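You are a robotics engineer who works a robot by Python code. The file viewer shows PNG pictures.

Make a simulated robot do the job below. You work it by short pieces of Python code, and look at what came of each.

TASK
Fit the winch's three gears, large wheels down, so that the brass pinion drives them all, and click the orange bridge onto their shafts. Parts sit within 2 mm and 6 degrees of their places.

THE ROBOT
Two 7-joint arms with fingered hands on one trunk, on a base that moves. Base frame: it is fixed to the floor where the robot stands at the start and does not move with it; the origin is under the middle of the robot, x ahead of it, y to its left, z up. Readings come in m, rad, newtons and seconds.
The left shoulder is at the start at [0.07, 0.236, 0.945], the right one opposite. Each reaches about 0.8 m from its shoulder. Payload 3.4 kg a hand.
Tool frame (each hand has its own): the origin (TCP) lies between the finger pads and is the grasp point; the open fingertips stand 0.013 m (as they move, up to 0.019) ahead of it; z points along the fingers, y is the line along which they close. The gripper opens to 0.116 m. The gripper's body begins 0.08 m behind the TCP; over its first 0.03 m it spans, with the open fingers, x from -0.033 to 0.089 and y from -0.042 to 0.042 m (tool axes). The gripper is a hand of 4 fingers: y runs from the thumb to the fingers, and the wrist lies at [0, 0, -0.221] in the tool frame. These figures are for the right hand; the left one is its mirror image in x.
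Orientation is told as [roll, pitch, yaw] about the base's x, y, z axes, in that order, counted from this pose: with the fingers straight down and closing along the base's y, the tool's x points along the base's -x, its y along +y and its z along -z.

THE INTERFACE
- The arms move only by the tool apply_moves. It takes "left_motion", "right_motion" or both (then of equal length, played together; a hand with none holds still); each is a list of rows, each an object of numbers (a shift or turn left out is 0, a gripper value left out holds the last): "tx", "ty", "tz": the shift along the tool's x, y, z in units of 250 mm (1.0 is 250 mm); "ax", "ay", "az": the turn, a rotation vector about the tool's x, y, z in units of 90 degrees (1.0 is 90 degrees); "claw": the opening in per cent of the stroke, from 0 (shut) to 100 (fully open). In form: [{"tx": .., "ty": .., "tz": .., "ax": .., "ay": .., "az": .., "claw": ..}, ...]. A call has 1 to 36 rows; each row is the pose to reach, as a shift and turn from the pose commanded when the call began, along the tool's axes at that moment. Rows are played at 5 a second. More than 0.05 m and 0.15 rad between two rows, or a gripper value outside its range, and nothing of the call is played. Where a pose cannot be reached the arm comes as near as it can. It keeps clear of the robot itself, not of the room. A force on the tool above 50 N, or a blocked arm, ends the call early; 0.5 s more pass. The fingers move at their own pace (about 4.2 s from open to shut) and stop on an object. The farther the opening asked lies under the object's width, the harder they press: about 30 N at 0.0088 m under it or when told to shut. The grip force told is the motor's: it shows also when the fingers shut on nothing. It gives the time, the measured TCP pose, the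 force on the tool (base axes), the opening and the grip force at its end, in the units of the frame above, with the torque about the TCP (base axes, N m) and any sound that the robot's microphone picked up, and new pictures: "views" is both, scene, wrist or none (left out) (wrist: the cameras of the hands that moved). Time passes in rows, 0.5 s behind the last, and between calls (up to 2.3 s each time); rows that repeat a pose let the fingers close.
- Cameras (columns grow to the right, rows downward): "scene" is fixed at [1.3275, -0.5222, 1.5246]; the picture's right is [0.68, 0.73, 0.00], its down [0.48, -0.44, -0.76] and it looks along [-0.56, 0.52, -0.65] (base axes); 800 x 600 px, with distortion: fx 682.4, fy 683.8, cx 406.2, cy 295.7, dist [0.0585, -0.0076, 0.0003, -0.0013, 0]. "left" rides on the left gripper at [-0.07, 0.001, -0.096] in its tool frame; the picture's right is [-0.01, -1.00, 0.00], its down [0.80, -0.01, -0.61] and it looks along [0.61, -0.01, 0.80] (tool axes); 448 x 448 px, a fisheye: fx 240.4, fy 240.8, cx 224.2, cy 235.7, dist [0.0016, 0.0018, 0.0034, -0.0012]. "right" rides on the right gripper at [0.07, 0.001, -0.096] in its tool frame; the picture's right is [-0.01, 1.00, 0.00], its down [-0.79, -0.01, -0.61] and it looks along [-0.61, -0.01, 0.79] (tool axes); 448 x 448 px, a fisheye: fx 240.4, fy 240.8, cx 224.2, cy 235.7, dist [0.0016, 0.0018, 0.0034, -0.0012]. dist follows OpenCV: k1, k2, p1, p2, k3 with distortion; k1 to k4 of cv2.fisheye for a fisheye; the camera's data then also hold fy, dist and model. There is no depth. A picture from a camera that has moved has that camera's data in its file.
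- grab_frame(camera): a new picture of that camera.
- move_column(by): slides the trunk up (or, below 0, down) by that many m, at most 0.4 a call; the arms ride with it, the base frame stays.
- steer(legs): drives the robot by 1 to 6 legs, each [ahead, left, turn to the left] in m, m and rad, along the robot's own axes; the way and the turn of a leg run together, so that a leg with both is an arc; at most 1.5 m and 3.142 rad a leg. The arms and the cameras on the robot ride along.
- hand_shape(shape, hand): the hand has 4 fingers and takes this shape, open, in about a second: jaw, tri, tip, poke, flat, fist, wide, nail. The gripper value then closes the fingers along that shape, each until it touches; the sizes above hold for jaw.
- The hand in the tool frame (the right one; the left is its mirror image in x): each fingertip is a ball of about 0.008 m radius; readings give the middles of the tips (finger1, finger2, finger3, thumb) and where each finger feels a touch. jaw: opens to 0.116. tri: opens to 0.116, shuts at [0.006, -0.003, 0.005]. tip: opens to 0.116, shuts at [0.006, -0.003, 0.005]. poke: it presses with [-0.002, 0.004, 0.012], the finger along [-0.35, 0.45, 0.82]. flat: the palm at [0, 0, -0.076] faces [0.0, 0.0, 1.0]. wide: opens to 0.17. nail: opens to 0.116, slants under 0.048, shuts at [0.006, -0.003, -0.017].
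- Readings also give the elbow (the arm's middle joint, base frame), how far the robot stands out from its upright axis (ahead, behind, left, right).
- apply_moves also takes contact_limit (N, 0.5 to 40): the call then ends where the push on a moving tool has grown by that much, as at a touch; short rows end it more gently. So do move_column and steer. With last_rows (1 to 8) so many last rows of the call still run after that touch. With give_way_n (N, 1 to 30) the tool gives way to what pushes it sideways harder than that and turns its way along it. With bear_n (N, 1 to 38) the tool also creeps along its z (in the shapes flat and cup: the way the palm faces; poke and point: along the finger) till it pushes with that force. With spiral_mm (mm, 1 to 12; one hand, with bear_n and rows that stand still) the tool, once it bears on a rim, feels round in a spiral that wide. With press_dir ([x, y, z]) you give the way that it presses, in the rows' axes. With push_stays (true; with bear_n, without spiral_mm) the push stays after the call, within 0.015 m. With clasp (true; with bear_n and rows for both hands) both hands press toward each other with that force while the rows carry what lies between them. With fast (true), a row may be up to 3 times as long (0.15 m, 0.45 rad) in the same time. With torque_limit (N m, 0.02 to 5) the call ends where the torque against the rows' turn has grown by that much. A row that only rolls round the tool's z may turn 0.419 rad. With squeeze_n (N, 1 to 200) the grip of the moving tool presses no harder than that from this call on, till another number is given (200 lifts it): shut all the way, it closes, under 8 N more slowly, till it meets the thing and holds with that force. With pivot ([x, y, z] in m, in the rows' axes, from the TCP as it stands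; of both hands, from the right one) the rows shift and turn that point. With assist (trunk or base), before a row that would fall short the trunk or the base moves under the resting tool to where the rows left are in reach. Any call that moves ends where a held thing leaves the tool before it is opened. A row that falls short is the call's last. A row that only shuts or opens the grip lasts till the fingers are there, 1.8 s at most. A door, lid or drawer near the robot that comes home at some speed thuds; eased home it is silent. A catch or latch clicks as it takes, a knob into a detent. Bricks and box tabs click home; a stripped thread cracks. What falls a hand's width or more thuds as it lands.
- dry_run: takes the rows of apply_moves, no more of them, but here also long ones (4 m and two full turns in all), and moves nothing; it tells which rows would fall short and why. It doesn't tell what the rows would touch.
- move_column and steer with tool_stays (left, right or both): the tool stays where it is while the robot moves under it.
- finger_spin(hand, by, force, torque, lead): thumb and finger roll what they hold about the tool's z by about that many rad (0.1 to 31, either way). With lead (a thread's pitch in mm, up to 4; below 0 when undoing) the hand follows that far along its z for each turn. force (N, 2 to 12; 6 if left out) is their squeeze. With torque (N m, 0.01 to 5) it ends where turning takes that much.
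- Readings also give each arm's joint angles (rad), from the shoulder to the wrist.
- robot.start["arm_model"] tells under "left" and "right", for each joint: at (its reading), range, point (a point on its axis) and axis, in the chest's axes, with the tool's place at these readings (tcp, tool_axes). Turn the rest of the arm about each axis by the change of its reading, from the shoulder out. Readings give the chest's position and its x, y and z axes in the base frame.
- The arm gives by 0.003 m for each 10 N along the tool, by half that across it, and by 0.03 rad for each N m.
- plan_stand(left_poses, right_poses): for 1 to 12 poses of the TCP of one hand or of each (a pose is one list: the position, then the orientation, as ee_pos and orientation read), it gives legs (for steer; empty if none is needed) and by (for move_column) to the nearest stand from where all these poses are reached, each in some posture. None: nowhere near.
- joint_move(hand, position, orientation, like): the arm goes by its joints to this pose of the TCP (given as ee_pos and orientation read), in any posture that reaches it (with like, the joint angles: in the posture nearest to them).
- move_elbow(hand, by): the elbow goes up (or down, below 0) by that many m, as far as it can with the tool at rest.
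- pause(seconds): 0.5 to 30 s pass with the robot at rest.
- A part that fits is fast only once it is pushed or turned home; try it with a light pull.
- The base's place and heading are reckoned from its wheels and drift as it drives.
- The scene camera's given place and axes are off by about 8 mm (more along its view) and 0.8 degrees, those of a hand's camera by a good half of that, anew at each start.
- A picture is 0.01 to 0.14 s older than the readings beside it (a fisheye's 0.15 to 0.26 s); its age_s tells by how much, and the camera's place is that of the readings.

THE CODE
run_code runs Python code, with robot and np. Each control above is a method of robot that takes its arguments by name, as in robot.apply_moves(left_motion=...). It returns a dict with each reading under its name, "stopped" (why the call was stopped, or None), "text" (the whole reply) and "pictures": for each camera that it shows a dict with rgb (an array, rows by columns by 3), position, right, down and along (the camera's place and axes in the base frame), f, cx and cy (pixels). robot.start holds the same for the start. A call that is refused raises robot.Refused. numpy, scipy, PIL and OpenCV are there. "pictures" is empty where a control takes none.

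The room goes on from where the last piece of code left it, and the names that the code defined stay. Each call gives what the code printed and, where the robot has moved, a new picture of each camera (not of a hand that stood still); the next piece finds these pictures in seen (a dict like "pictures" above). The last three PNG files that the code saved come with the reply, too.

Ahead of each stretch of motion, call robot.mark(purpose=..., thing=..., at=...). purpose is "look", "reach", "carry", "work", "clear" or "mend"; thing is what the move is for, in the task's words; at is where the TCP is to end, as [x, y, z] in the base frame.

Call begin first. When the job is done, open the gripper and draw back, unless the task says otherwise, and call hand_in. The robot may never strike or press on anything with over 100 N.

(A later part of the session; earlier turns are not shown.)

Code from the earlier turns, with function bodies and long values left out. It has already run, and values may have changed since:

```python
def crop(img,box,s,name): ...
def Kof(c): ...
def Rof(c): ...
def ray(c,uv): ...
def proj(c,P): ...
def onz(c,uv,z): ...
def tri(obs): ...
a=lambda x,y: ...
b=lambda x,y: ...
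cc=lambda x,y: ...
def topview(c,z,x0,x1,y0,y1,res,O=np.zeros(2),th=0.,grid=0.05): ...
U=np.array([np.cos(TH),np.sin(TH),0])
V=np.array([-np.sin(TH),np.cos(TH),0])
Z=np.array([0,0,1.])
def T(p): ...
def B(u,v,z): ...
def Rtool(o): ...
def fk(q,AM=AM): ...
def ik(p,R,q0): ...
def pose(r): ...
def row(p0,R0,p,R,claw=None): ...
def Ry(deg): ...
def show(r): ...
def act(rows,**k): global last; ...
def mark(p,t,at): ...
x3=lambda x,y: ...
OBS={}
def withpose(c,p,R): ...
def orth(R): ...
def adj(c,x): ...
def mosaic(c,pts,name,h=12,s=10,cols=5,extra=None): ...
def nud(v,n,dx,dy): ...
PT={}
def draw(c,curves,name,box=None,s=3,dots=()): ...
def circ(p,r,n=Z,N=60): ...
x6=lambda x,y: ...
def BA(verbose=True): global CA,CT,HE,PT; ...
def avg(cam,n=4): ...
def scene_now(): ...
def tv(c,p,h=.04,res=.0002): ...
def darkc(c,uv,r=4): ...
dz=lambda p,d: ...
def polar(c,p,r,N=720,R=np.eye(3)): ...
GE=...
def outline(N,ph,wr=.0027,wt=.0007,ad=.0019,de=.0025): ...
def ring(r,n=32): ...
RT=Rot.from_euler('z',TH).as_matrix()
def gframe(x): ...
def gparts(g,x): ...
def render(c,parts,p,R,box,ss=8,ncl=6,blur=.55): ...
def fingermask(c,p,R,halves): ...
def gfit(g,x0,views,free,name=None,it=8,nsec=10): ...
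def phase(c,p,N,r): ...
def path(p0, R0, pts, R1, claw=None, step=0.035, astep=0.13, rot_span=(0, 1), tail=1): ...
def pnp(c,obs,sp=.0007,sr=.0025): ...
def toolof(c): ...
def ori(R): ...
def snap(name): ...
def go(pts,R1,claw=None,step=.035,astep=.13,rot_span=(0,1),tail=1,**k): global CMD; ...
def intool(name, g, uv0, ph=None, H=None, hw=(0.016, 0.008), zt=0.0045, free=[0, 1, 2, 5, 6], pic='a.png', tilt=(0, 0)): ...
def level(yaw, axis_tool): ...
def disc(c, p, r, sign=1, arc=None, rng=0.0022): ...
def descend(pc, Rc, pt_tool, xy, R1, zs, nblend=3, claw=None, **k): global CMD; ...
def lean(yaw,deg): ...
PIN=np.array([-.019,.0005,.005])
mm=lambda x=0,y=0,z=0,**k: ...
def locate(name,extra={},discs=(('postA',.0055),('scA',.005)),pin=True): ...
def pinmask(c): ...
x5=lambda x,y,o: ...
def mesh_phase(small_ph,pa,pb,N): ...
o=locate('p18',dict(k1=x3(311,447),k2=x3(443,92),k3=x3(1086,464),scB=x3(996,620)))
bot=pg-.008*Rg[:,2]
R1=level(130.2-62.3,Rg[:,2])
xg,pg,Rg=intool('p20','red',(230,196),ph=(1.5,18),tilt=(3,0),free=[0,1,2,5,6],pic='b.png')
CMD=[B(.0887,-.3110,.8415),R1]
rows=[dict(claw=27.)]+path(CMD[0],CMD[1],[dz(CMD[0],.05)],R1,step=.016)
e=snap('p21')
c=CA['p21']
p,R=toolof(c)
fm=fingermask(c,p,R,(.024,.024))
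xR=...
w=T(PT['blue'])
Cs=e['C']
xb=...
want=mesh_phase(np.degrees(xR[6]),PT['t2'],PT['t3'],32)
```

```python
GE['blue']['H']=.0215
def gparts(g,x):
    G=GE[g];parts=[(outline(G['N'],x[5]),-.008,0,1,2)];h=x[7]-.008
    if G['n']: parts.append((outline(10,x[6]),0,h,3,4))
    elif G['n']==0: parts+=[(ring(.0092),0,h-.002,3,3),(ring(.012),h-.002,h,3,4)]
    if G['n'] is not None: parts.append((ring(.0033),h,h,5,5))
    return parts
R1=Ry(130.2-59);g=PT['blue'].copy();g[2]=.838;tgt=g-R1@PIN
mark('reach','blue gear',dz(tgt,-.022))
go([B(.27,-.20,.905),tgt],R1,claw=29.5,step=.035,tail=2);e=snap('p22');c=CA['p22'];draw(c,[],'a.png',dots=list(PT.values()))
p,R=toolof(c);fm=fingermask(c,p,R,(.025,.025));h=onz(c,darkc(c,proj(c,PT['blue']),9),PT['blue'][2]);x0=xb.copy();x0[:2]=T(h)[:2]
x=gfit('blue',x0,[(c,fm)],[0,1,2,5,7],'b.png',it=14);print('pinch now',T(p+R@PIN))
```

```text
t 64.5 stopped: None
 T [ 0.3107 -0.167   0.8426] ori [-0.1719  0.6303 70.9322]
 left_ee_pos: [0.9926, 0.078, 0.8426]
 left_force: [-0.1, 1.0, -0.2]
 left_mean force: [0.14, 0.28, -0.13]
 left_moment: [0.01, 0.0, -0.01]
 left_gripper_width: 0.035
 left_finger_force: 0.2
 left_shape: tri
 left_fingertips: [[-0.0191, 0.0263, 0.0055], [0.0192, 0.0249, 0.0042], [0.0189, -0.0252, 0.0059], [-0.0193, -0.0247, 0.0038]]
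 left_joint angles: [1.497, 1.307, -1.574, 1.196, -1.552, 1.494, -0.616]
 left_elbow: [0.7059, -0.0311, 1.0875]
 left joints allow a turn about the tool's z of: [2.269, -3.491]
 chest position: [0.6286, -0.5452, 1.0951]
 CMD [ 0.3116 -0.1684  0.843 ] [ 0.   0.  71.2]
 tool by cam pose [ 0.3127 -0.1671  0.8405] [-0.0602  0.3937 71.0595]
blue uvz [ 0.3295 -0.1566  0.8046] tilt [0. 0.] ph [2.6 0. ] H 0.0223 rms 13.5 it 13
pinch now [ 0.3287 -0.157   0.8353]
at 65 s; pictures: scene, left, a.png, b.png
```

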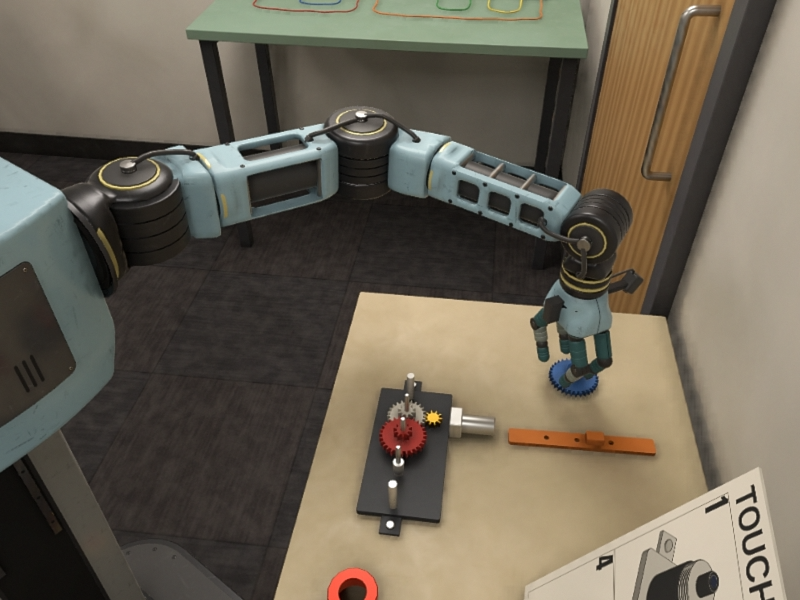

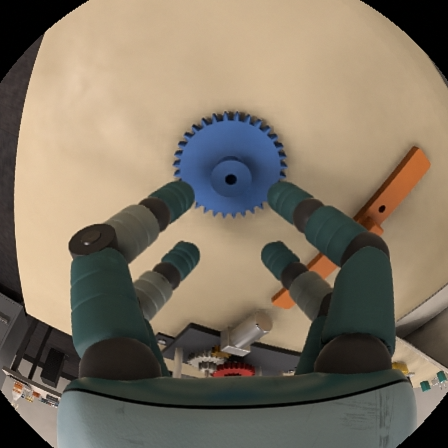

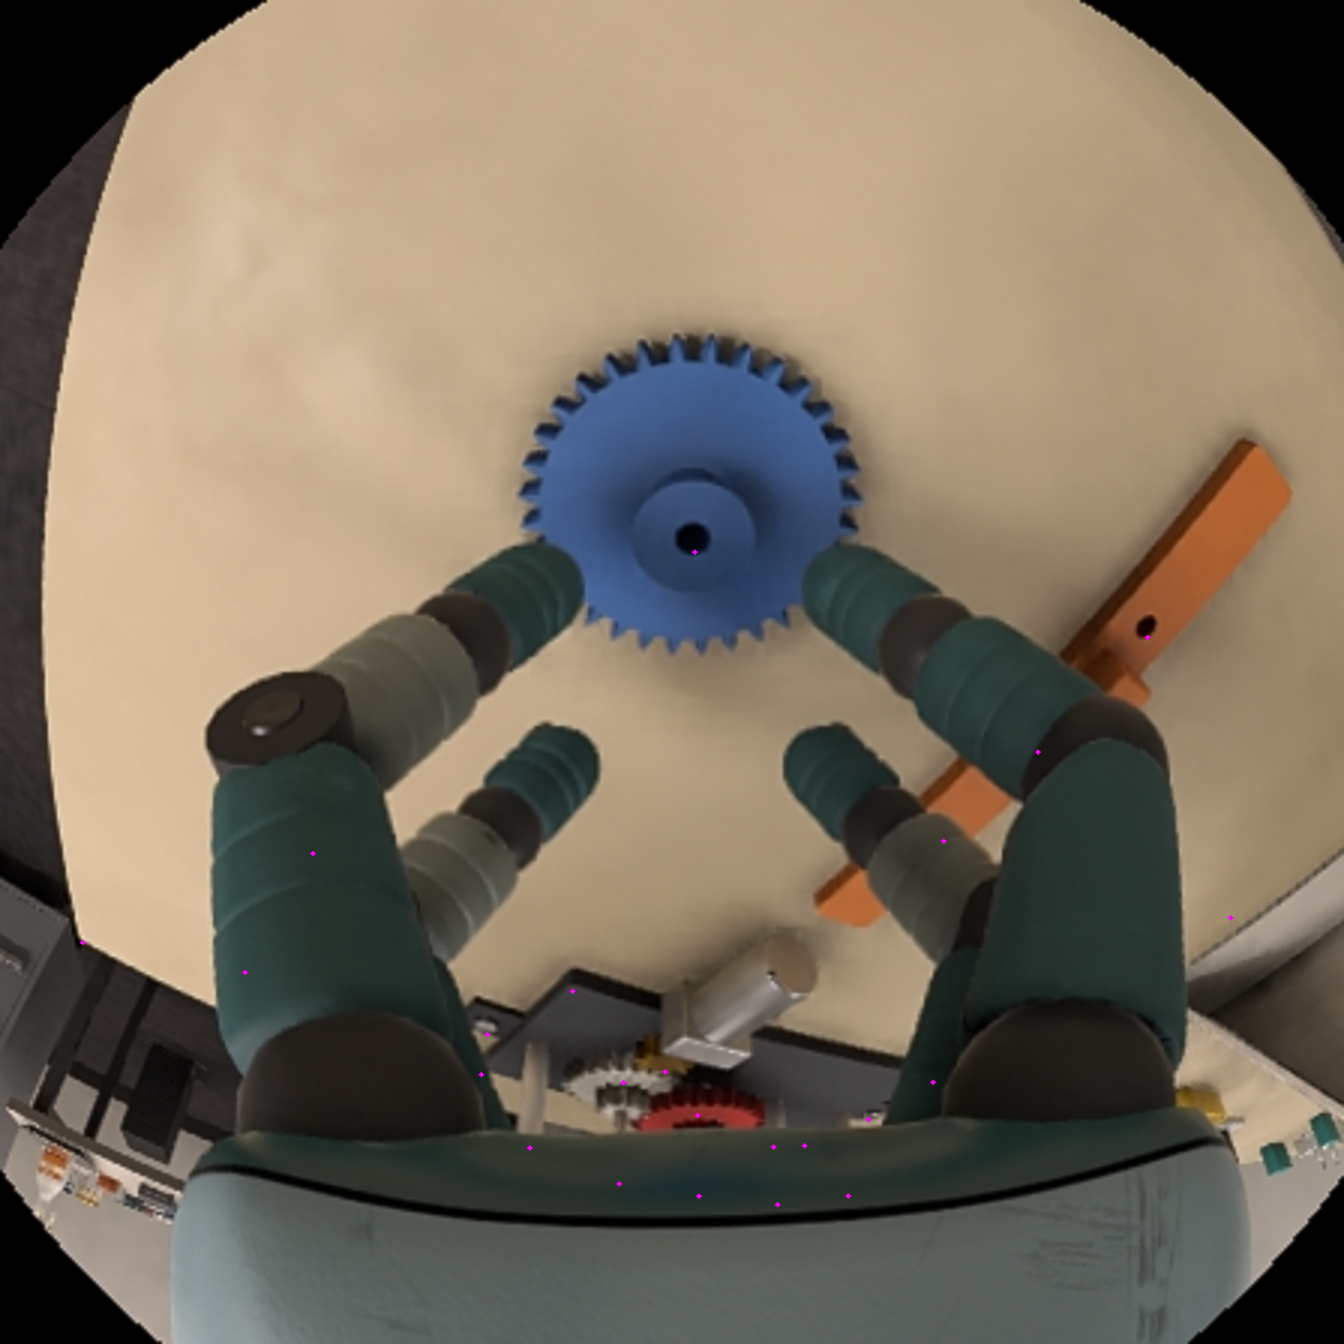

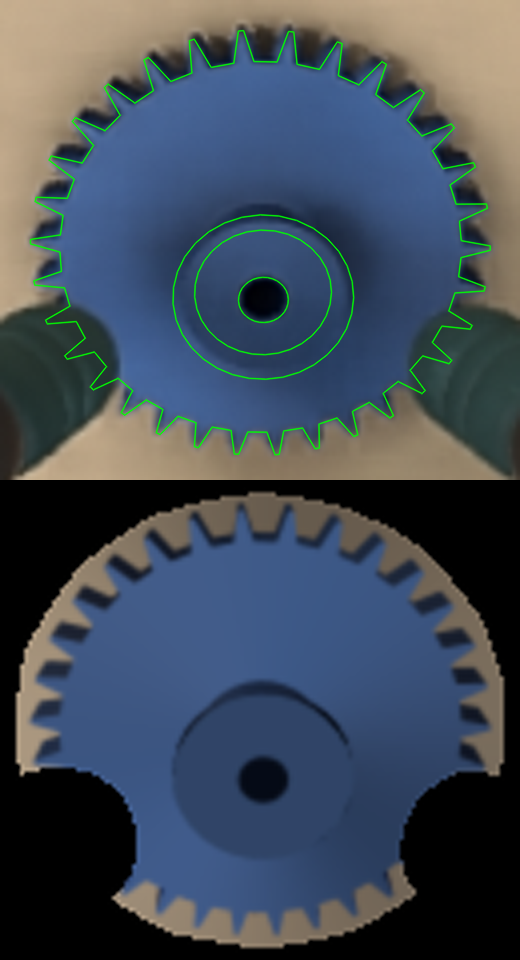

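```python
GE['blue']['H']=.022
gp=gframe(x)[0];z0=(p+R@PIN)[2];zc=x[2]+.0098
r=descend(p,R,PIN,gp,R1,list(np.linspace(z0,zc+.003,5)[1:])+[zc+.0015,zc+.0005,zc-.0003,zc-.001,zc-.0017,zc-.0024,zc-.003],contact_limit=2.5)
e=snap('p23');xg,pg,Rg=intool('p23','blue',(230,200),ph=(2.6+59,0),hw=(.025,.025),zt=.001,free=[0,1,2,3,4,5]);
```

```text
t 66.8 stopped: stopped in row 9 (left hand): the force on the tool changed by as much as was asked; the commanded pose now lies on the row's line, as far along as the tool got
 T [ 0.3122 -0.1682  0.8211] ori [ 0.1146  0.1146 71.3905]
 left_ee_pos: [0.9945, 0.078, 0.8211]
 left_force: [-0.9, 0.1, 0.7]
 left_moment: [-0.01, -0.02, -0.05]
 left_gripper_width: 0.0349
 left_finger_force: 0.1
 left_shape: tri
 left_fingertips: [[-0.0188, 0.0252, 0.0048], [0.0192, 0.0249, 0.0042], [0.0189, -0.0252, 0.0059], [-0.0193, -0.0247, 0.0038]]
 left_touch: [-, -, -, [-0.0165, -0.0263, 0.0128]]
 left_joint angles: [1.456, 1.299, -1.587, 1.19, -1.553, 1.442, -0.604]
 left_elbow: [0.7085, -0.0336, 1.0846]
 left joints allow a turn about the tool's z of: [2.269, -3.491]
 chest position: [0.6285, -0.5453, 1.095]
 stopped in row 9 (left hand): the force on the tool changed by as much as was asked; the commanded pose now lies on the row's line, as far along as the tool got
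 tool by cam pose [ 0.3109 -0.1688  0.8202] [ 0.1161  0.0481 71.229 ]
blue uvz [-0.0008  0.0186 -0.0147] tilt [-0.  -0.7] ph [61.6  0. ] H 0.022 rms 14.9 it 13
  hole px [230.5899 199.9428] wheel top in tool [-0.0186  0.0008  0.0147] bottom [-0.0186  0.0007  0.0227] top [-0.0186  0.0009  0.0007]
at 67 s; pictures: scene, left, a.png
```

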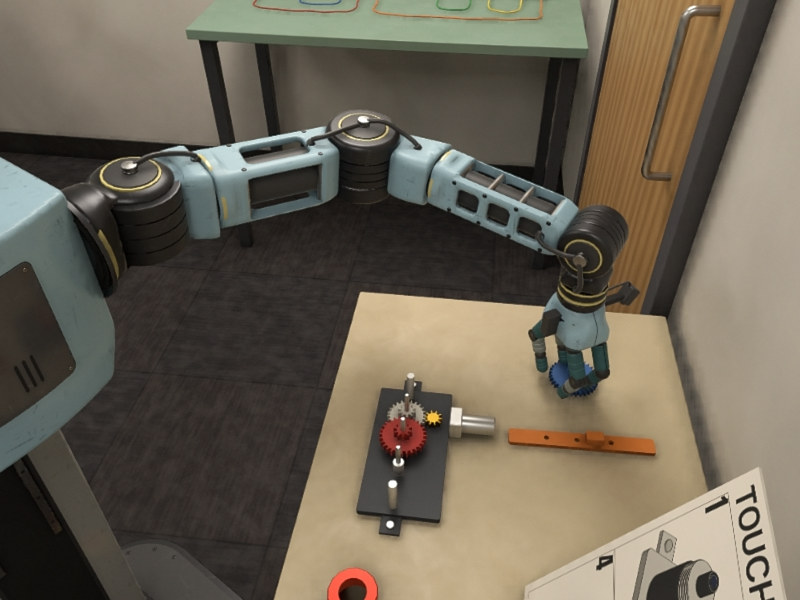

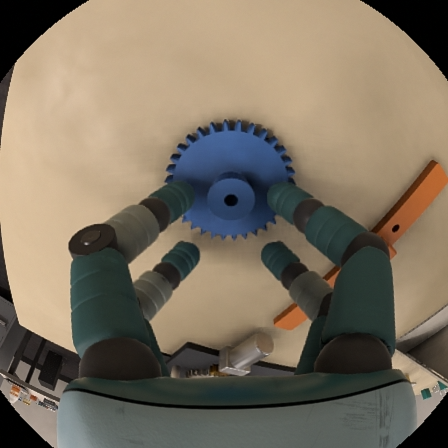

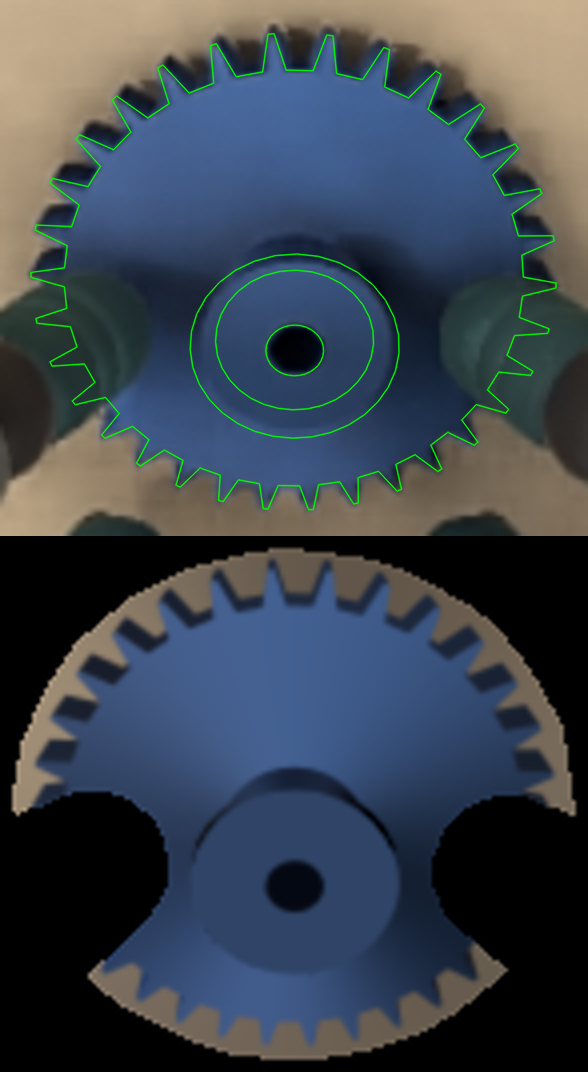

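```python
r=act([mm(.2,.2,0,claw=15.)]*3,squeeze_n=4.)
e=snap('p24');xg,pg,Rg=intool('p24','blue',(230,200),ph=(61.6,0),hw=(.018,.014),zt=.001,free=[0,1,2,3,4,5],pic='b.png')
CMD=[B(.3115,-.1686,.8208),Ry(71.25)]
if r['left_finger_force']>2 and r['left_gripper_width']>.016 and abs(pg[0]+.019)<.002 and pg[2]<.016:
    mark('carry','blue gear',np.r_[PT['t3'][:2],.8345]-Ry(70)@np.array([-.019,.001,.015]))
    go([dz(CMD[0],.02),dz(CMD[0],.028)-.004*V-.006*U],CMD[1],step=.007)
    e=snap('p25');xg,pg,Rg=intool('p25','blue',(230,200),ph=(np.degrees(xg[5]),0),hw=(.018,.014),zt=.001,free=[0,1,2,3,4,5])
```

```text
t 68.2 stopped: None
 T [ 0.3121 -0.1682  0.8211] ori [ 0.1146  0.1146 71.3905]
 left_ee_pos: [0.9944, 0.078, 0.8211]
 left_force: [0.1, 0.1, 1.3]
 left_mean force: [0.14, -0.1, 0.46]
 left_moment: [0.02, -0.01, -0.01]
 left_gripper_width: 0.0198
 left_finger_force: 4.3
 left_shape: tri
 left_fingertips: [[-0.0192, 0.0182, 0.0042], [0.0188, 0.0129, 0.0014], [0.019, -0.0119, 0.0014], [-0.0191, -0.0165, 0.004]]
 left_touch: [[-0.0195, 0.0128, 0.0036], -, -, [-0.0178, -0.0114, 0.0058]]
 left_joint angles: [1.456, 1.299, -1.587, 1.19, -1.553, 1.442, -0.604]
 left_elbow: [0.7085, -0.0336, 1.0846]
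 left joints allow a turn about the tool's z of: [2.269, -3.491]
 chest position: [0.6285, -0.5453, 1.0951]
 tool by cam pose [ 0.3108 -0.1688  0.8202] [ 0.1557  0.059  71.2532]
blue uvz [-0.001   0.0187 -0.0144] tilt [-0.1 -0.5] ph [61.3  0. ] H 0.022 rms 15.8 it 10
  hole px [229.9777 200.1025] wheel top in tool [-0.0187  0.001   0.0144] bottom [-0.0187  0.001   0.0224] top [-0.0187  0.0012  0.0004]
t 69.9 stopped: None
 T [ 0.305  -0.1704  0.8484] ori [ 0.1719  0.1146 71.3332]
 left_ee_pos: [0.9904, 0.0717, 0.8484]
 left_force: [-0.7, -0.1, 0.7]
 left_moment: [-0.01, 0.02, 0.0]
 left_gripper_width: 0.0191
 left_finger_force: 4.3
 left_shape: tri
 left_fingertips: [[-0.0192, 0.0182, 0.0042], [0.0188, 0.0129, 0.0014], [0.0194, -0.0106, 0.0023], [-0.0191, -0.0165, 0.004]]
 left_touch: [[-0.0192, 0.0121, 0.0039], -, -, [-0.0189, -0.0109, 0.0048]]
 left_joint angles: [1.501, 1.33, -1.555, 1.253, -1.571, 1.517, -0.572]
 left_elbow: [0.7032, -0.0307, 1.0873]
 left joints allow a turn about the tool's z of: [2.443, -3.491]
 chest position: [0.6285, -0.5452, 1.0951]
 CMD [ 0.3055 -0.1726  0.8488] [ 0.    0.   71.25]
 tool by cam pose [ 0.3051 -0.1722  0.8479] [ 0.2084  0.0636 71.3305]
blue uvz [-0.0011  0.0187 -0.0146] tilt [-0.3 -0.5] ph [61.  0.] H 0.022 rms 13.2 it 4
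  hole px [229.7807 199.8347] wheel top in tool [-0.0187  0.0011  0.0146] bottom [-0.0186  0.0011  0.0226] top [-0.0188  0.0013  0.0006]
at 70 s; pictures: scene, left, b.png, a.png
```

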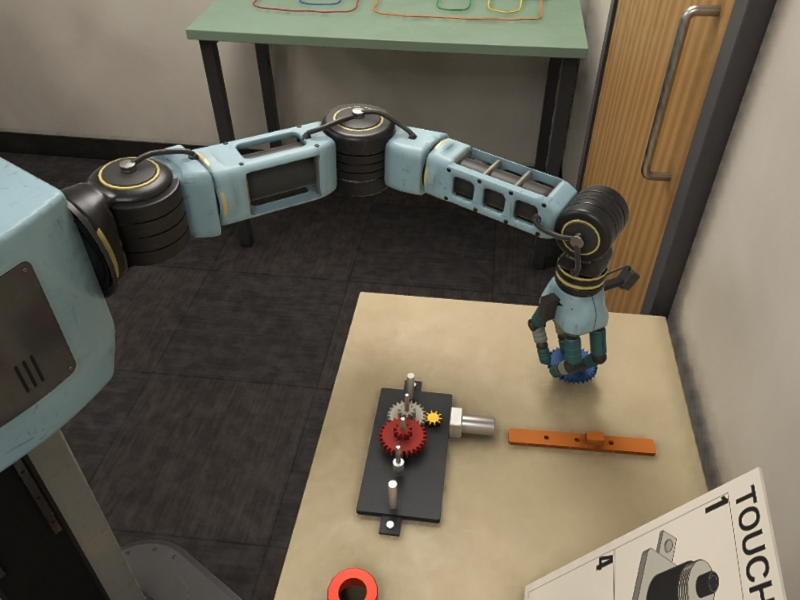

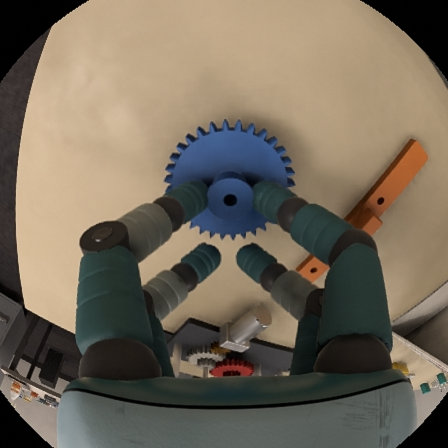

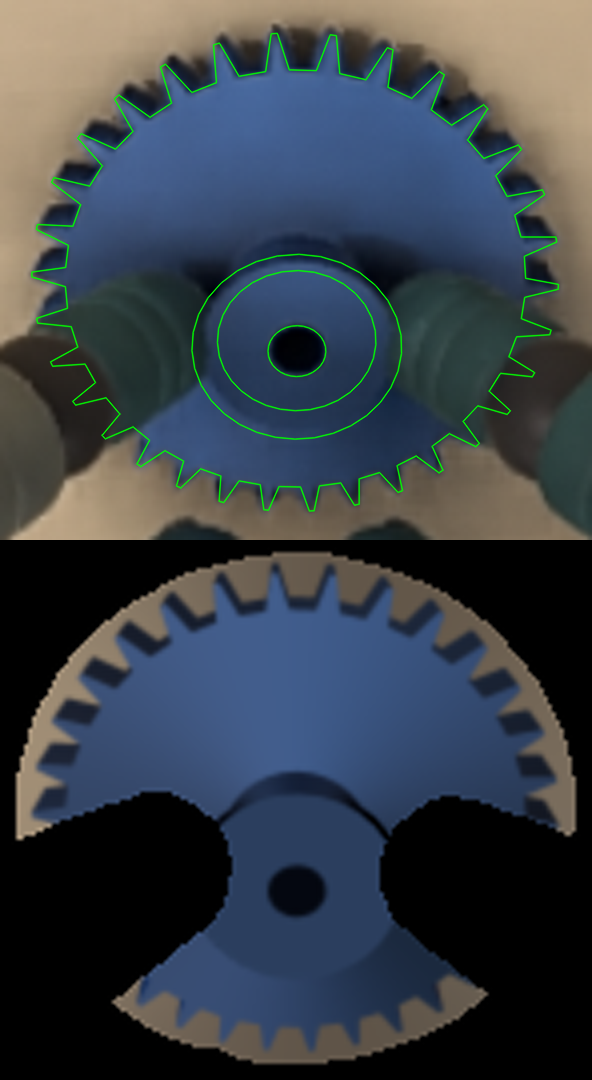

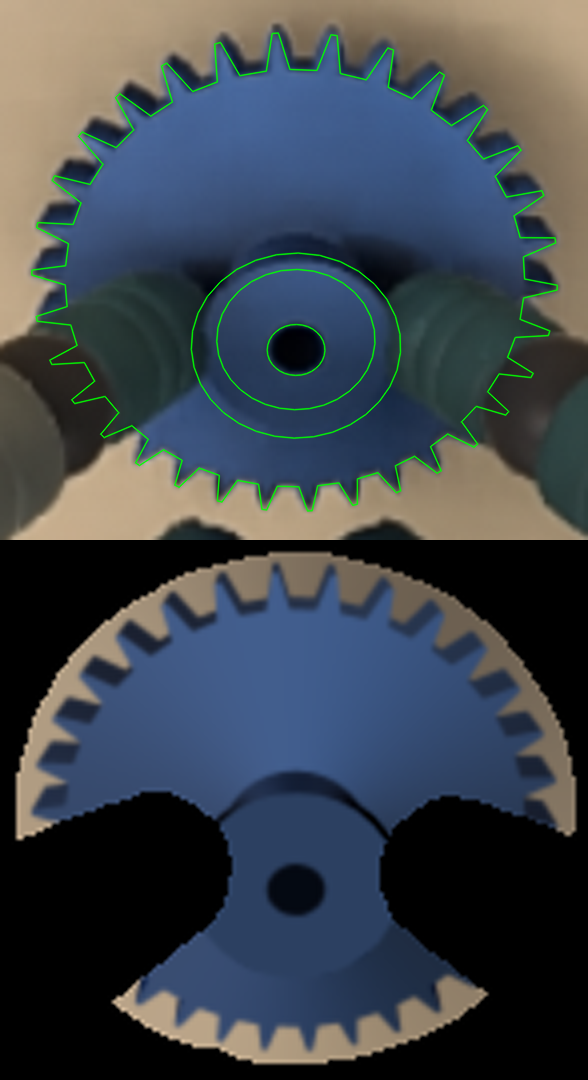

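```python
rel=want-np.degrees(xg[5]);print(rel)
bot=pg-.008*Rg[:,2];R1=level(130.2+rel,Rg[:,2]);tgt=np.r_[PT['t3'][:2],.866]-R1@bot
go([B(.27,-.22,.905),dz(tgt,.02)+.02*U,tgt],R1,step=.028,tail=2)
e=snap('p26');xg,pg,Rg=intool('p26','blue',(230,200),ph=(np.degrees(xg[5]),0),hw=(.018,.014),zt=.001,free=[0,1,2,3,4,5],pic='b.png')
locate('p26');draw(CA['p26'],[],'a.png',dots=list(PT.values()))
p,R=toolof(CA['p26']);bot=pg-.008*Rg[:,2];print(T(p),ori(R),'bottom',T(p+R@bot),'axis',RT.T@R@Rg[:,2],'shaft',T(PT['t3']))
```

```text
-59.59871551624255
t 73.0 stopped: None
 T [ 0.0888 -0.3541  0.8904] ori [ 0.2865 -0.3438 70.8749]
 left_ee_pos: [0.9439, -0.2081, 0.8904]
 left_force: [-0.4, 0.1, 0.0]
 left_mean force: [0.09, -0.92, -0.4]
 left_moment: [-0.04, 0.0, 0.0]
 left_gripper_width: 0.0191
 left_finger_force: 3.6
 left_shape: tri
 left_fingertips: [[-0.0192, 0.0182, 0.0042], [0.0188, 0.0129, 0.0014], [0.0194, -0.0106, 0.0023], [-0.0191, -0.0165, 0.004]]
 left_touch: [[-0.0192, 0.0112, 0.0037], -, -, [-0.0184, -0.0112, 0.0052]]
 left_joint angles: [1.576, 1.354, -1.517, 2.25, -1.538, 1.623, 0.393]
 left_elbow: [0.6958, -0.031, 1.0966]
 left joints allow a turn about the tool's z of: [3.316, -2.618]
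 chest position: [0.6284, -0.5458, 1.0951]
 CMD [ 0.0886 -0.3551  0.8885] [ 0.5112 -0.3482 70.5997]
 tool by cam pose [ 0.0894 -0.3548  0.8887] [ 0.4072 -0.3494 71.0306]
blue uvz [-0.0012  0.019  -0.014 ] tilt [ 0.2 -0.5] ph [60.9  0. ] H 0.022 rms 11.5 it 13
  hole px [229.6846 199.8705] wheel top in tool [-0.019   0.0012  0.014 ] bottom [-0.019   0.0011  0.022 ] top [-0.019   0.0013 -0.    ]
pnp [ 0.     -0.0003 -0.0004 -0.0006  0.0008  0.0006] 1.3
pin uvz [ 0.139  -0.2638  0.8161] tilt [0. 0.] ph [-0.7  0. ] H 0.008 rms 8.2 it 5
pnp [ 0.0007  0.0004 -0.001  -0.0011  0.0002  0.0012] 1.9
[ 0.09   -0.3554  0.8897] [ 0.3571 -0.2881 70.9852] bottom [ 0.1058 -0.3445  0.8678] axis [-0.0078 -0.002   1.    ] shaft [ 0.1042 -0.3445  0.8558]
at 73 s; pictures: scene, left, b.png, a.png
```

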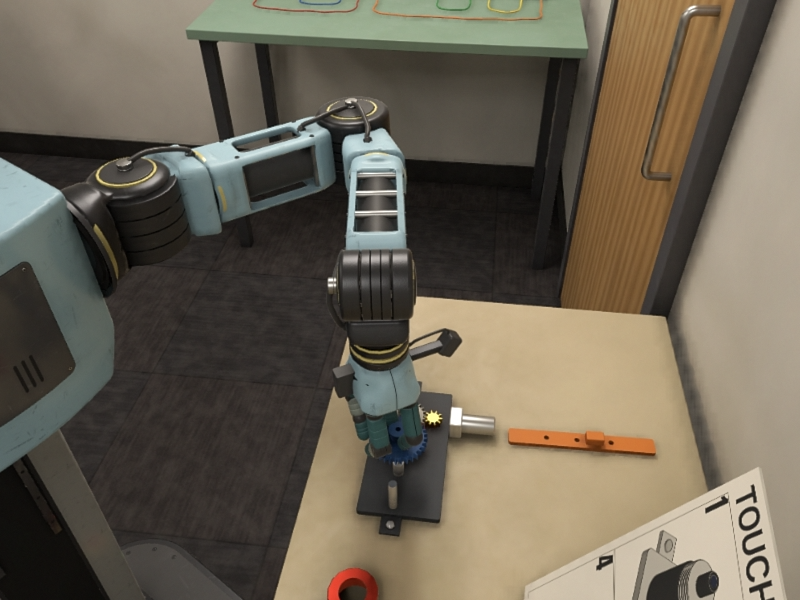

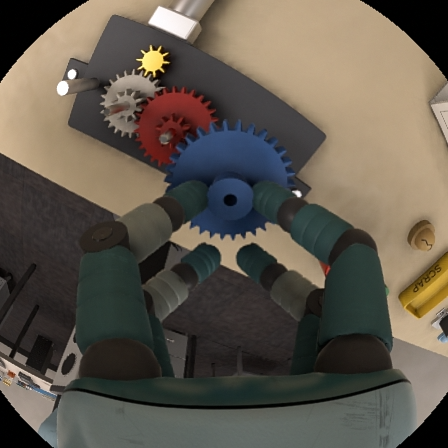

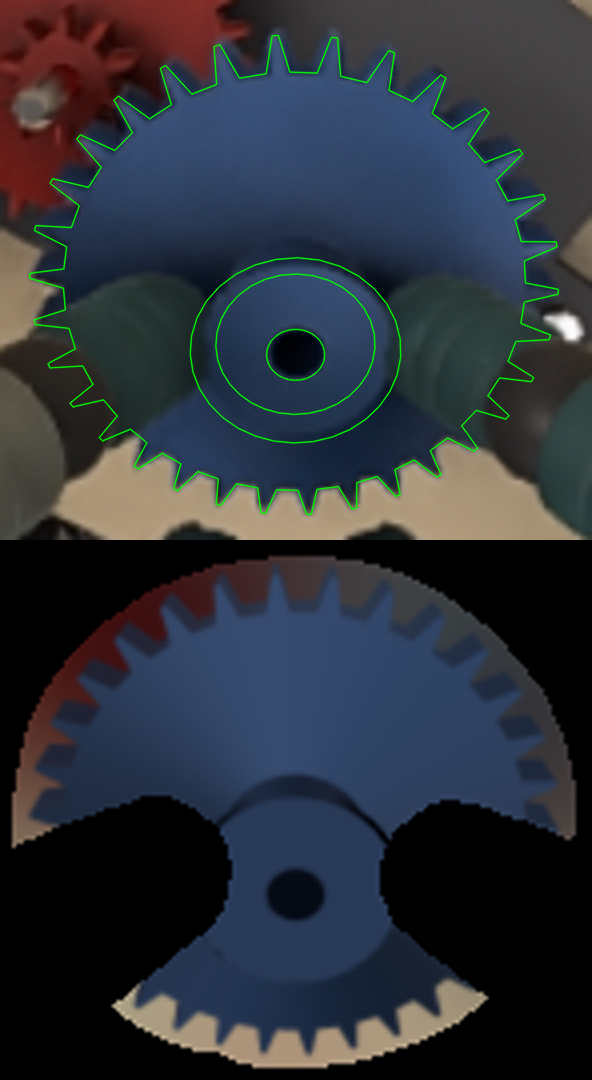

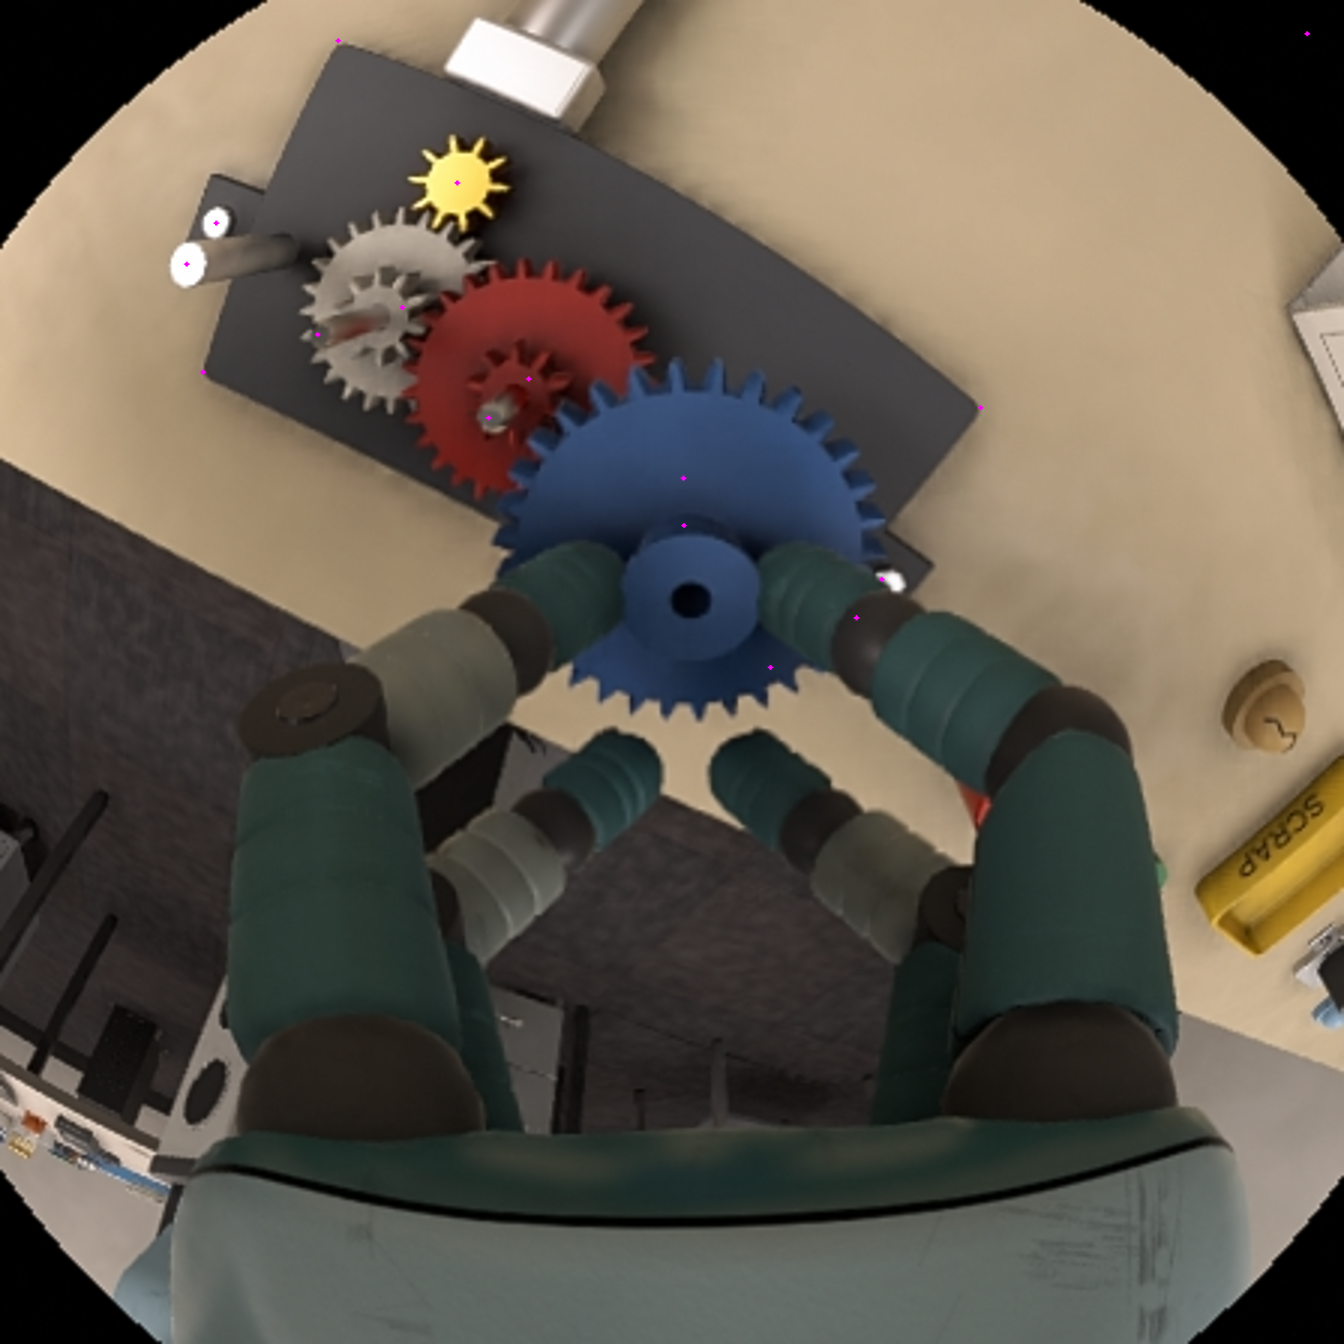

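```python
OBS['p18']=o
OBS['p21']=locate('p21',dict(t1=x5(483,510,(70,40)),t2=x5(793,654,(70,40)),c3=x5(1044,699,(70,40)),scB=x5(1316,821,(70,40))))
OBS['p26']=locate('p26',dict(t2=x3(491,419),k3=x3(983,408),k1=x3(200,374),k2=x3(340,41)))
BA(False);print({n:T(PT[n]) for n in ('t1','t2','t3','postA','postB','scB','h1','h2','h3')})
p,R=toolof(CA['p26']);bot=np.array([-.0188,.0011,.0223]);print(T(p),ori(R),'bottom',T(p+R@bot))
assert np.linalg.norm((p+R@bot-PT['t3'])[:2])<.003
R1=level(130.2+rel,np.array([0,.006,-1]))
descend(p,R,bot,PT['t3'],R1,[.865,.8625,.861]+list(np.arange(.8595,.850,-.0013))+[.848,.845,.842,.839,.837,.8355,.834,.832,.830,.8285,.8273,.8263,.8253,.8243,.8233,.8225,.8225],contact_limit=3.)
e=snap('p27');draw(CA['p27'],[],'a.png',(40,40,320,280),5,dots=[PT[n] for n in ('pin','postA','t1','t2','t3')]);p,R=toolof(CA['p27']);print(T(p+R@bot))
```

```text
pnp [ 0.0016 -0.0006  0.0013  0.0006 -0.0003 -0.0001] 14.3
pin uvz [ 0.1391 -0.2644  0.8161] tilt [0. 0.] ph [-0.8  0. ] H 0.008 rms 13.2 it 1
pnp [ 0.0016 -0.0006  0.0013  0.0006 -0.0003 -0.0001] 14.3
pnp [ 0.      0.     -0.0006 -0.0004  0.0011  0.0018] 3.0
pin uvz [ 0.1391 -0.2639  0.8161] tilt [0. 0.] ph [-0.9  0. ] H 0.008 rms 8.2 it 7
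pnp [ 0.0003  0.0001 -0.0005 -0.0006  0.0004  0.0019] 4.3
cost 32.85273418550932 HE [-0.0034 -0.0011 -0.0012  0.0098 -0.0035  0.0001] sd [0.0003 0.0004 0.0011 0.0022 0.0025 0.0029] cam in tool [-0.0711  0.0039 -0.0963]
{'t1': array([ 0.1051, -0.2633,  0.856 ]), 't2': array([ 0.1047, -0.3015,  0.8561]), 't3': array([ 0.1042, -0.3439,  0.856 ]), 'postA': array([ 0.1055, -0.224 ,  0.8486]), 'postB': array([ 0.1036, -0.3896,  0.8486]), 'scB': array([ 0.1032, -0.4135,  0.8048]), 'h1': array([ 0.2854, -0.2697,  0.8044]), 'h2': array([ 0.3237, -0.2689,  0.8044]), 'h3': array([ 0.3661, -0.268 ,  0.8044])}
[ 0.0897 -0.3547  0.8894] [ 0.3882 -0.3579 70.9511] bottom [ 0.1054 -0.3439  0.8672]
t 78.6 stopped: stopped in row 25 (left hand): the force on the tool changed by as much as was asked; the commanded pose now lies on the row's line, as far along as the tool got
 T [ 0.0884 -0.3546  0.8502] ori [ 0.2865 -0.1146 70.4165]
 left_ee_pos: [0.9439, -0.2088, 0.8502]
 left_force: [0.1, 1.1, -0.7]
 left_moment: [-0.01, 0.0, -0.01]
 left_gripper_width: 0.0191
 left_finger_force: 3.7
 left_shape: tri
 left_fingertips: [[-0.0192, 0.0182, 0.0042], [0.0188, 0.0129, 0.0014], [0.0194, -0.0106, 0.0023], [-0.0191, -0.0165, 0.004]]
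 left_touch: [[-0.0192, 0.0116, 0.0039], -, -, [-0.0181, -0.0109, 0.0048]]
 left_joint angles: [1.489, 1.353, -1.566, 2.25, -1.635, 1.529, 0.386]
 left_elbow: [0.6958, -0.0303, 1.0866]
 left joints allow a turn about the tool's z of: [3.316, -2.618]
 chest position: [0.6284, -0.5457, 1.0951]
 stopped in row 25 (left hand): the force on the tool changed by as much as was asked; the commanded pose now lies on the row's line, as far along as the tool got
 tool by cam pose [ 0.0869 -0.3555  0.8489] [ 0.3318 -0.2069 70.3147]
[ 0.1027 -0.3449  0.8267]
at 79 s; pictures: scene, left, a.png
```

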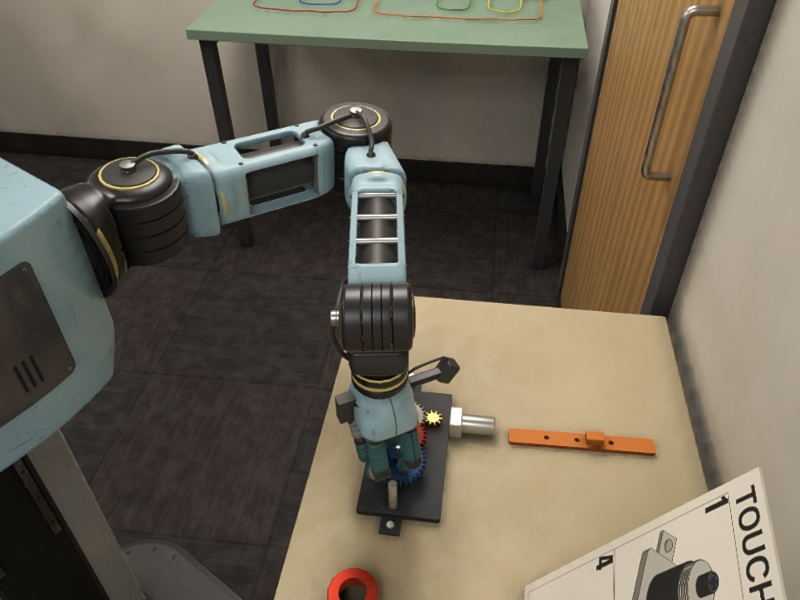

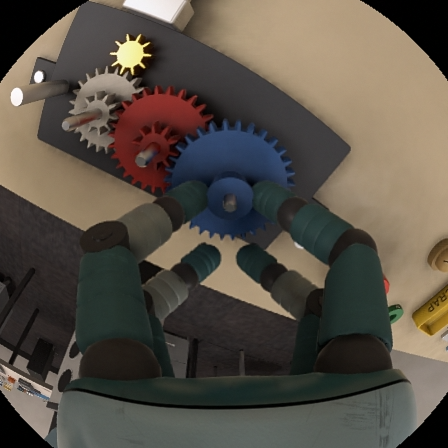

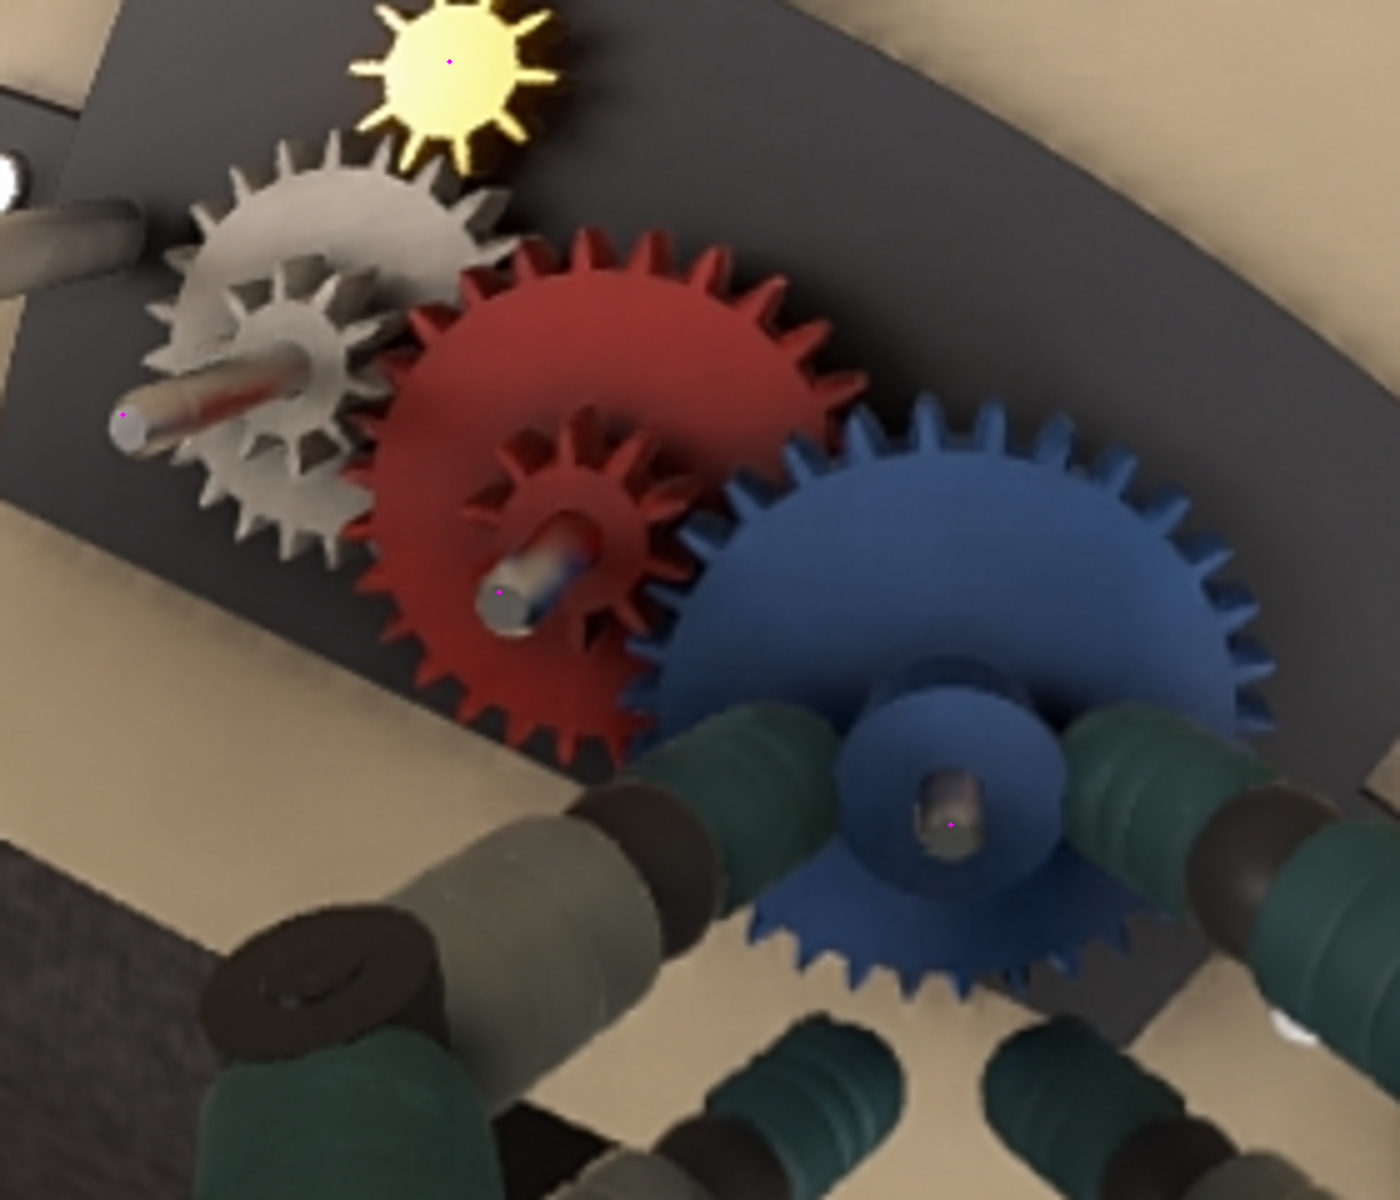

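```python
CMD=[B(.0882,-.3548,.8493),R1]
mark('clear','blue gear',dz(CMD[0],.045))
rows=[dict(claw=27.)]+path(CMD[0],CMD[1],[dz(CMD[0],.045)],R1,step=.016);act(rows);CMD[0]=dz(CMD[0],.045)
e=snap('p28');locate('p28');c=CA['p28'];draw(c,[],'a.png',(40,20,340,260),5,dots=list(PT.values()))
p,R=toolof(c);fm=fingermask(c,p,R,(.024,.024))
w=T(PT['t3']);xB=gfit('blue',[w[0],w[1],.8345,0,0,np.radians(want),0,.022],[(c,fm)],[0,1,2,3,4,5],it=12)
def bframe(h1,h3):
    ex=(h3-h1)/np.linalg.norm(h3-h1);ey=np.cross(Z,ex);ey/=np.linalg.norm(ey);return h1+ex*.0383,np.c_[ex,ey,np.cross(ex,ey)]
bp,bR=bframe(PT['h1'],PT['h3'])
def boxc(p,R,x0,x1,y,z0,z1):
    c_=[(x0,-y),(x1,-y),(x1,y),(x0,y),(x0,-y)]
    return [np.array([p+R@np.array([a_,b_,z]) for a_,b_ in c_]) for z in (z0,z1)]+[np.array([p+R@np.array([a_,b_,z]) for z in (z0,z1)]) for a_,b_ in c_[:4]]
def dens(cs): return [np.vstack([np.linspace(P[i],P[i+1],12) for i in range(len(P)-1)]) for P in cs]
def bcur(p,R): return dens(boxc(p,R,-.0853,.0961,.010,-.006,0)+boxc(p,R,.0102,.0322,.007,0,.012))+[circ(p+R[:,0]*x,.0033,R[:,2]) for x in (-.0383,0,.0423)]
Cs=e['C'];print([darkc(Cs,OBS['C'][n])-OBS['C'][n] for n in ('h1','h2','h3')])
draw(Cs,bcur(bp,bR),'b.png',(500,415,665,465),9)
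draw(CA['p1'],bcur(bp,bR),'c.png',(285,10,395,105),10);
```

```text
t 80.8 stopped: None
 T [ 0.0877 -0.3551  0.8954] ori [ 0.2865 -0.1146 70.4165]
 left_ee_pos: [0.9437, -0.2096, 0.8954]
 left_force: [0.2, 0.0, 0.6]
 left_moment: [0.01, 0.04, 0.01]
 left_gripper_width: 0.0322
 left_finger_force: 0.1
 left_shape: tri
 left_fingertips: [[-0.0185, 0.0236, 0.0037], [0.0194, 0.0225, 0.0036], [0.0189, -0.0249, 0.0035], [-0.019, -0.0238, 0.0035]]
 left_joint angles: [1.559, 1.351, -1.482, 2.25, -1.527, 1.639, 0.387]
 left_elbow: [0.6979, -0.0293, 1.0984]
 left joints allow a turn about the tool's z of: [3.316, -2.618]
 chest position: [0.6284, -0.5459, 1.0951]
 tool by cam pose [ 0.0873 -0.3548  0.8932] [ 0.3427 -0.2826 70.3512]
pnp [ 0.0005 -0.0007  0.0001 -0.0006  0.0006  0.0003] 0.6
pin uvz [ 0.1392 -0.2642  0.8165] tilt [0. 0.] ph [-0.9  0. ] H 0.008 rms 7.7 it 3
pnp [ 0.0003 -0.001   0.0004 -0.0005  0.0007  0.0002] 0.6
blue uvz [ 0.1038 -0.3442  0.8352] tilt [0.7 0.3] ph [0.8 0. ] H 0.022 rms 9.3 it 11
[array([ 0.0363, -0.0299]), array([ 0.1313, -0.0565]), array([-0.1719,  0.0548])]
at 81 s; pictures: scene, left, a.png, b.png, c.png
```

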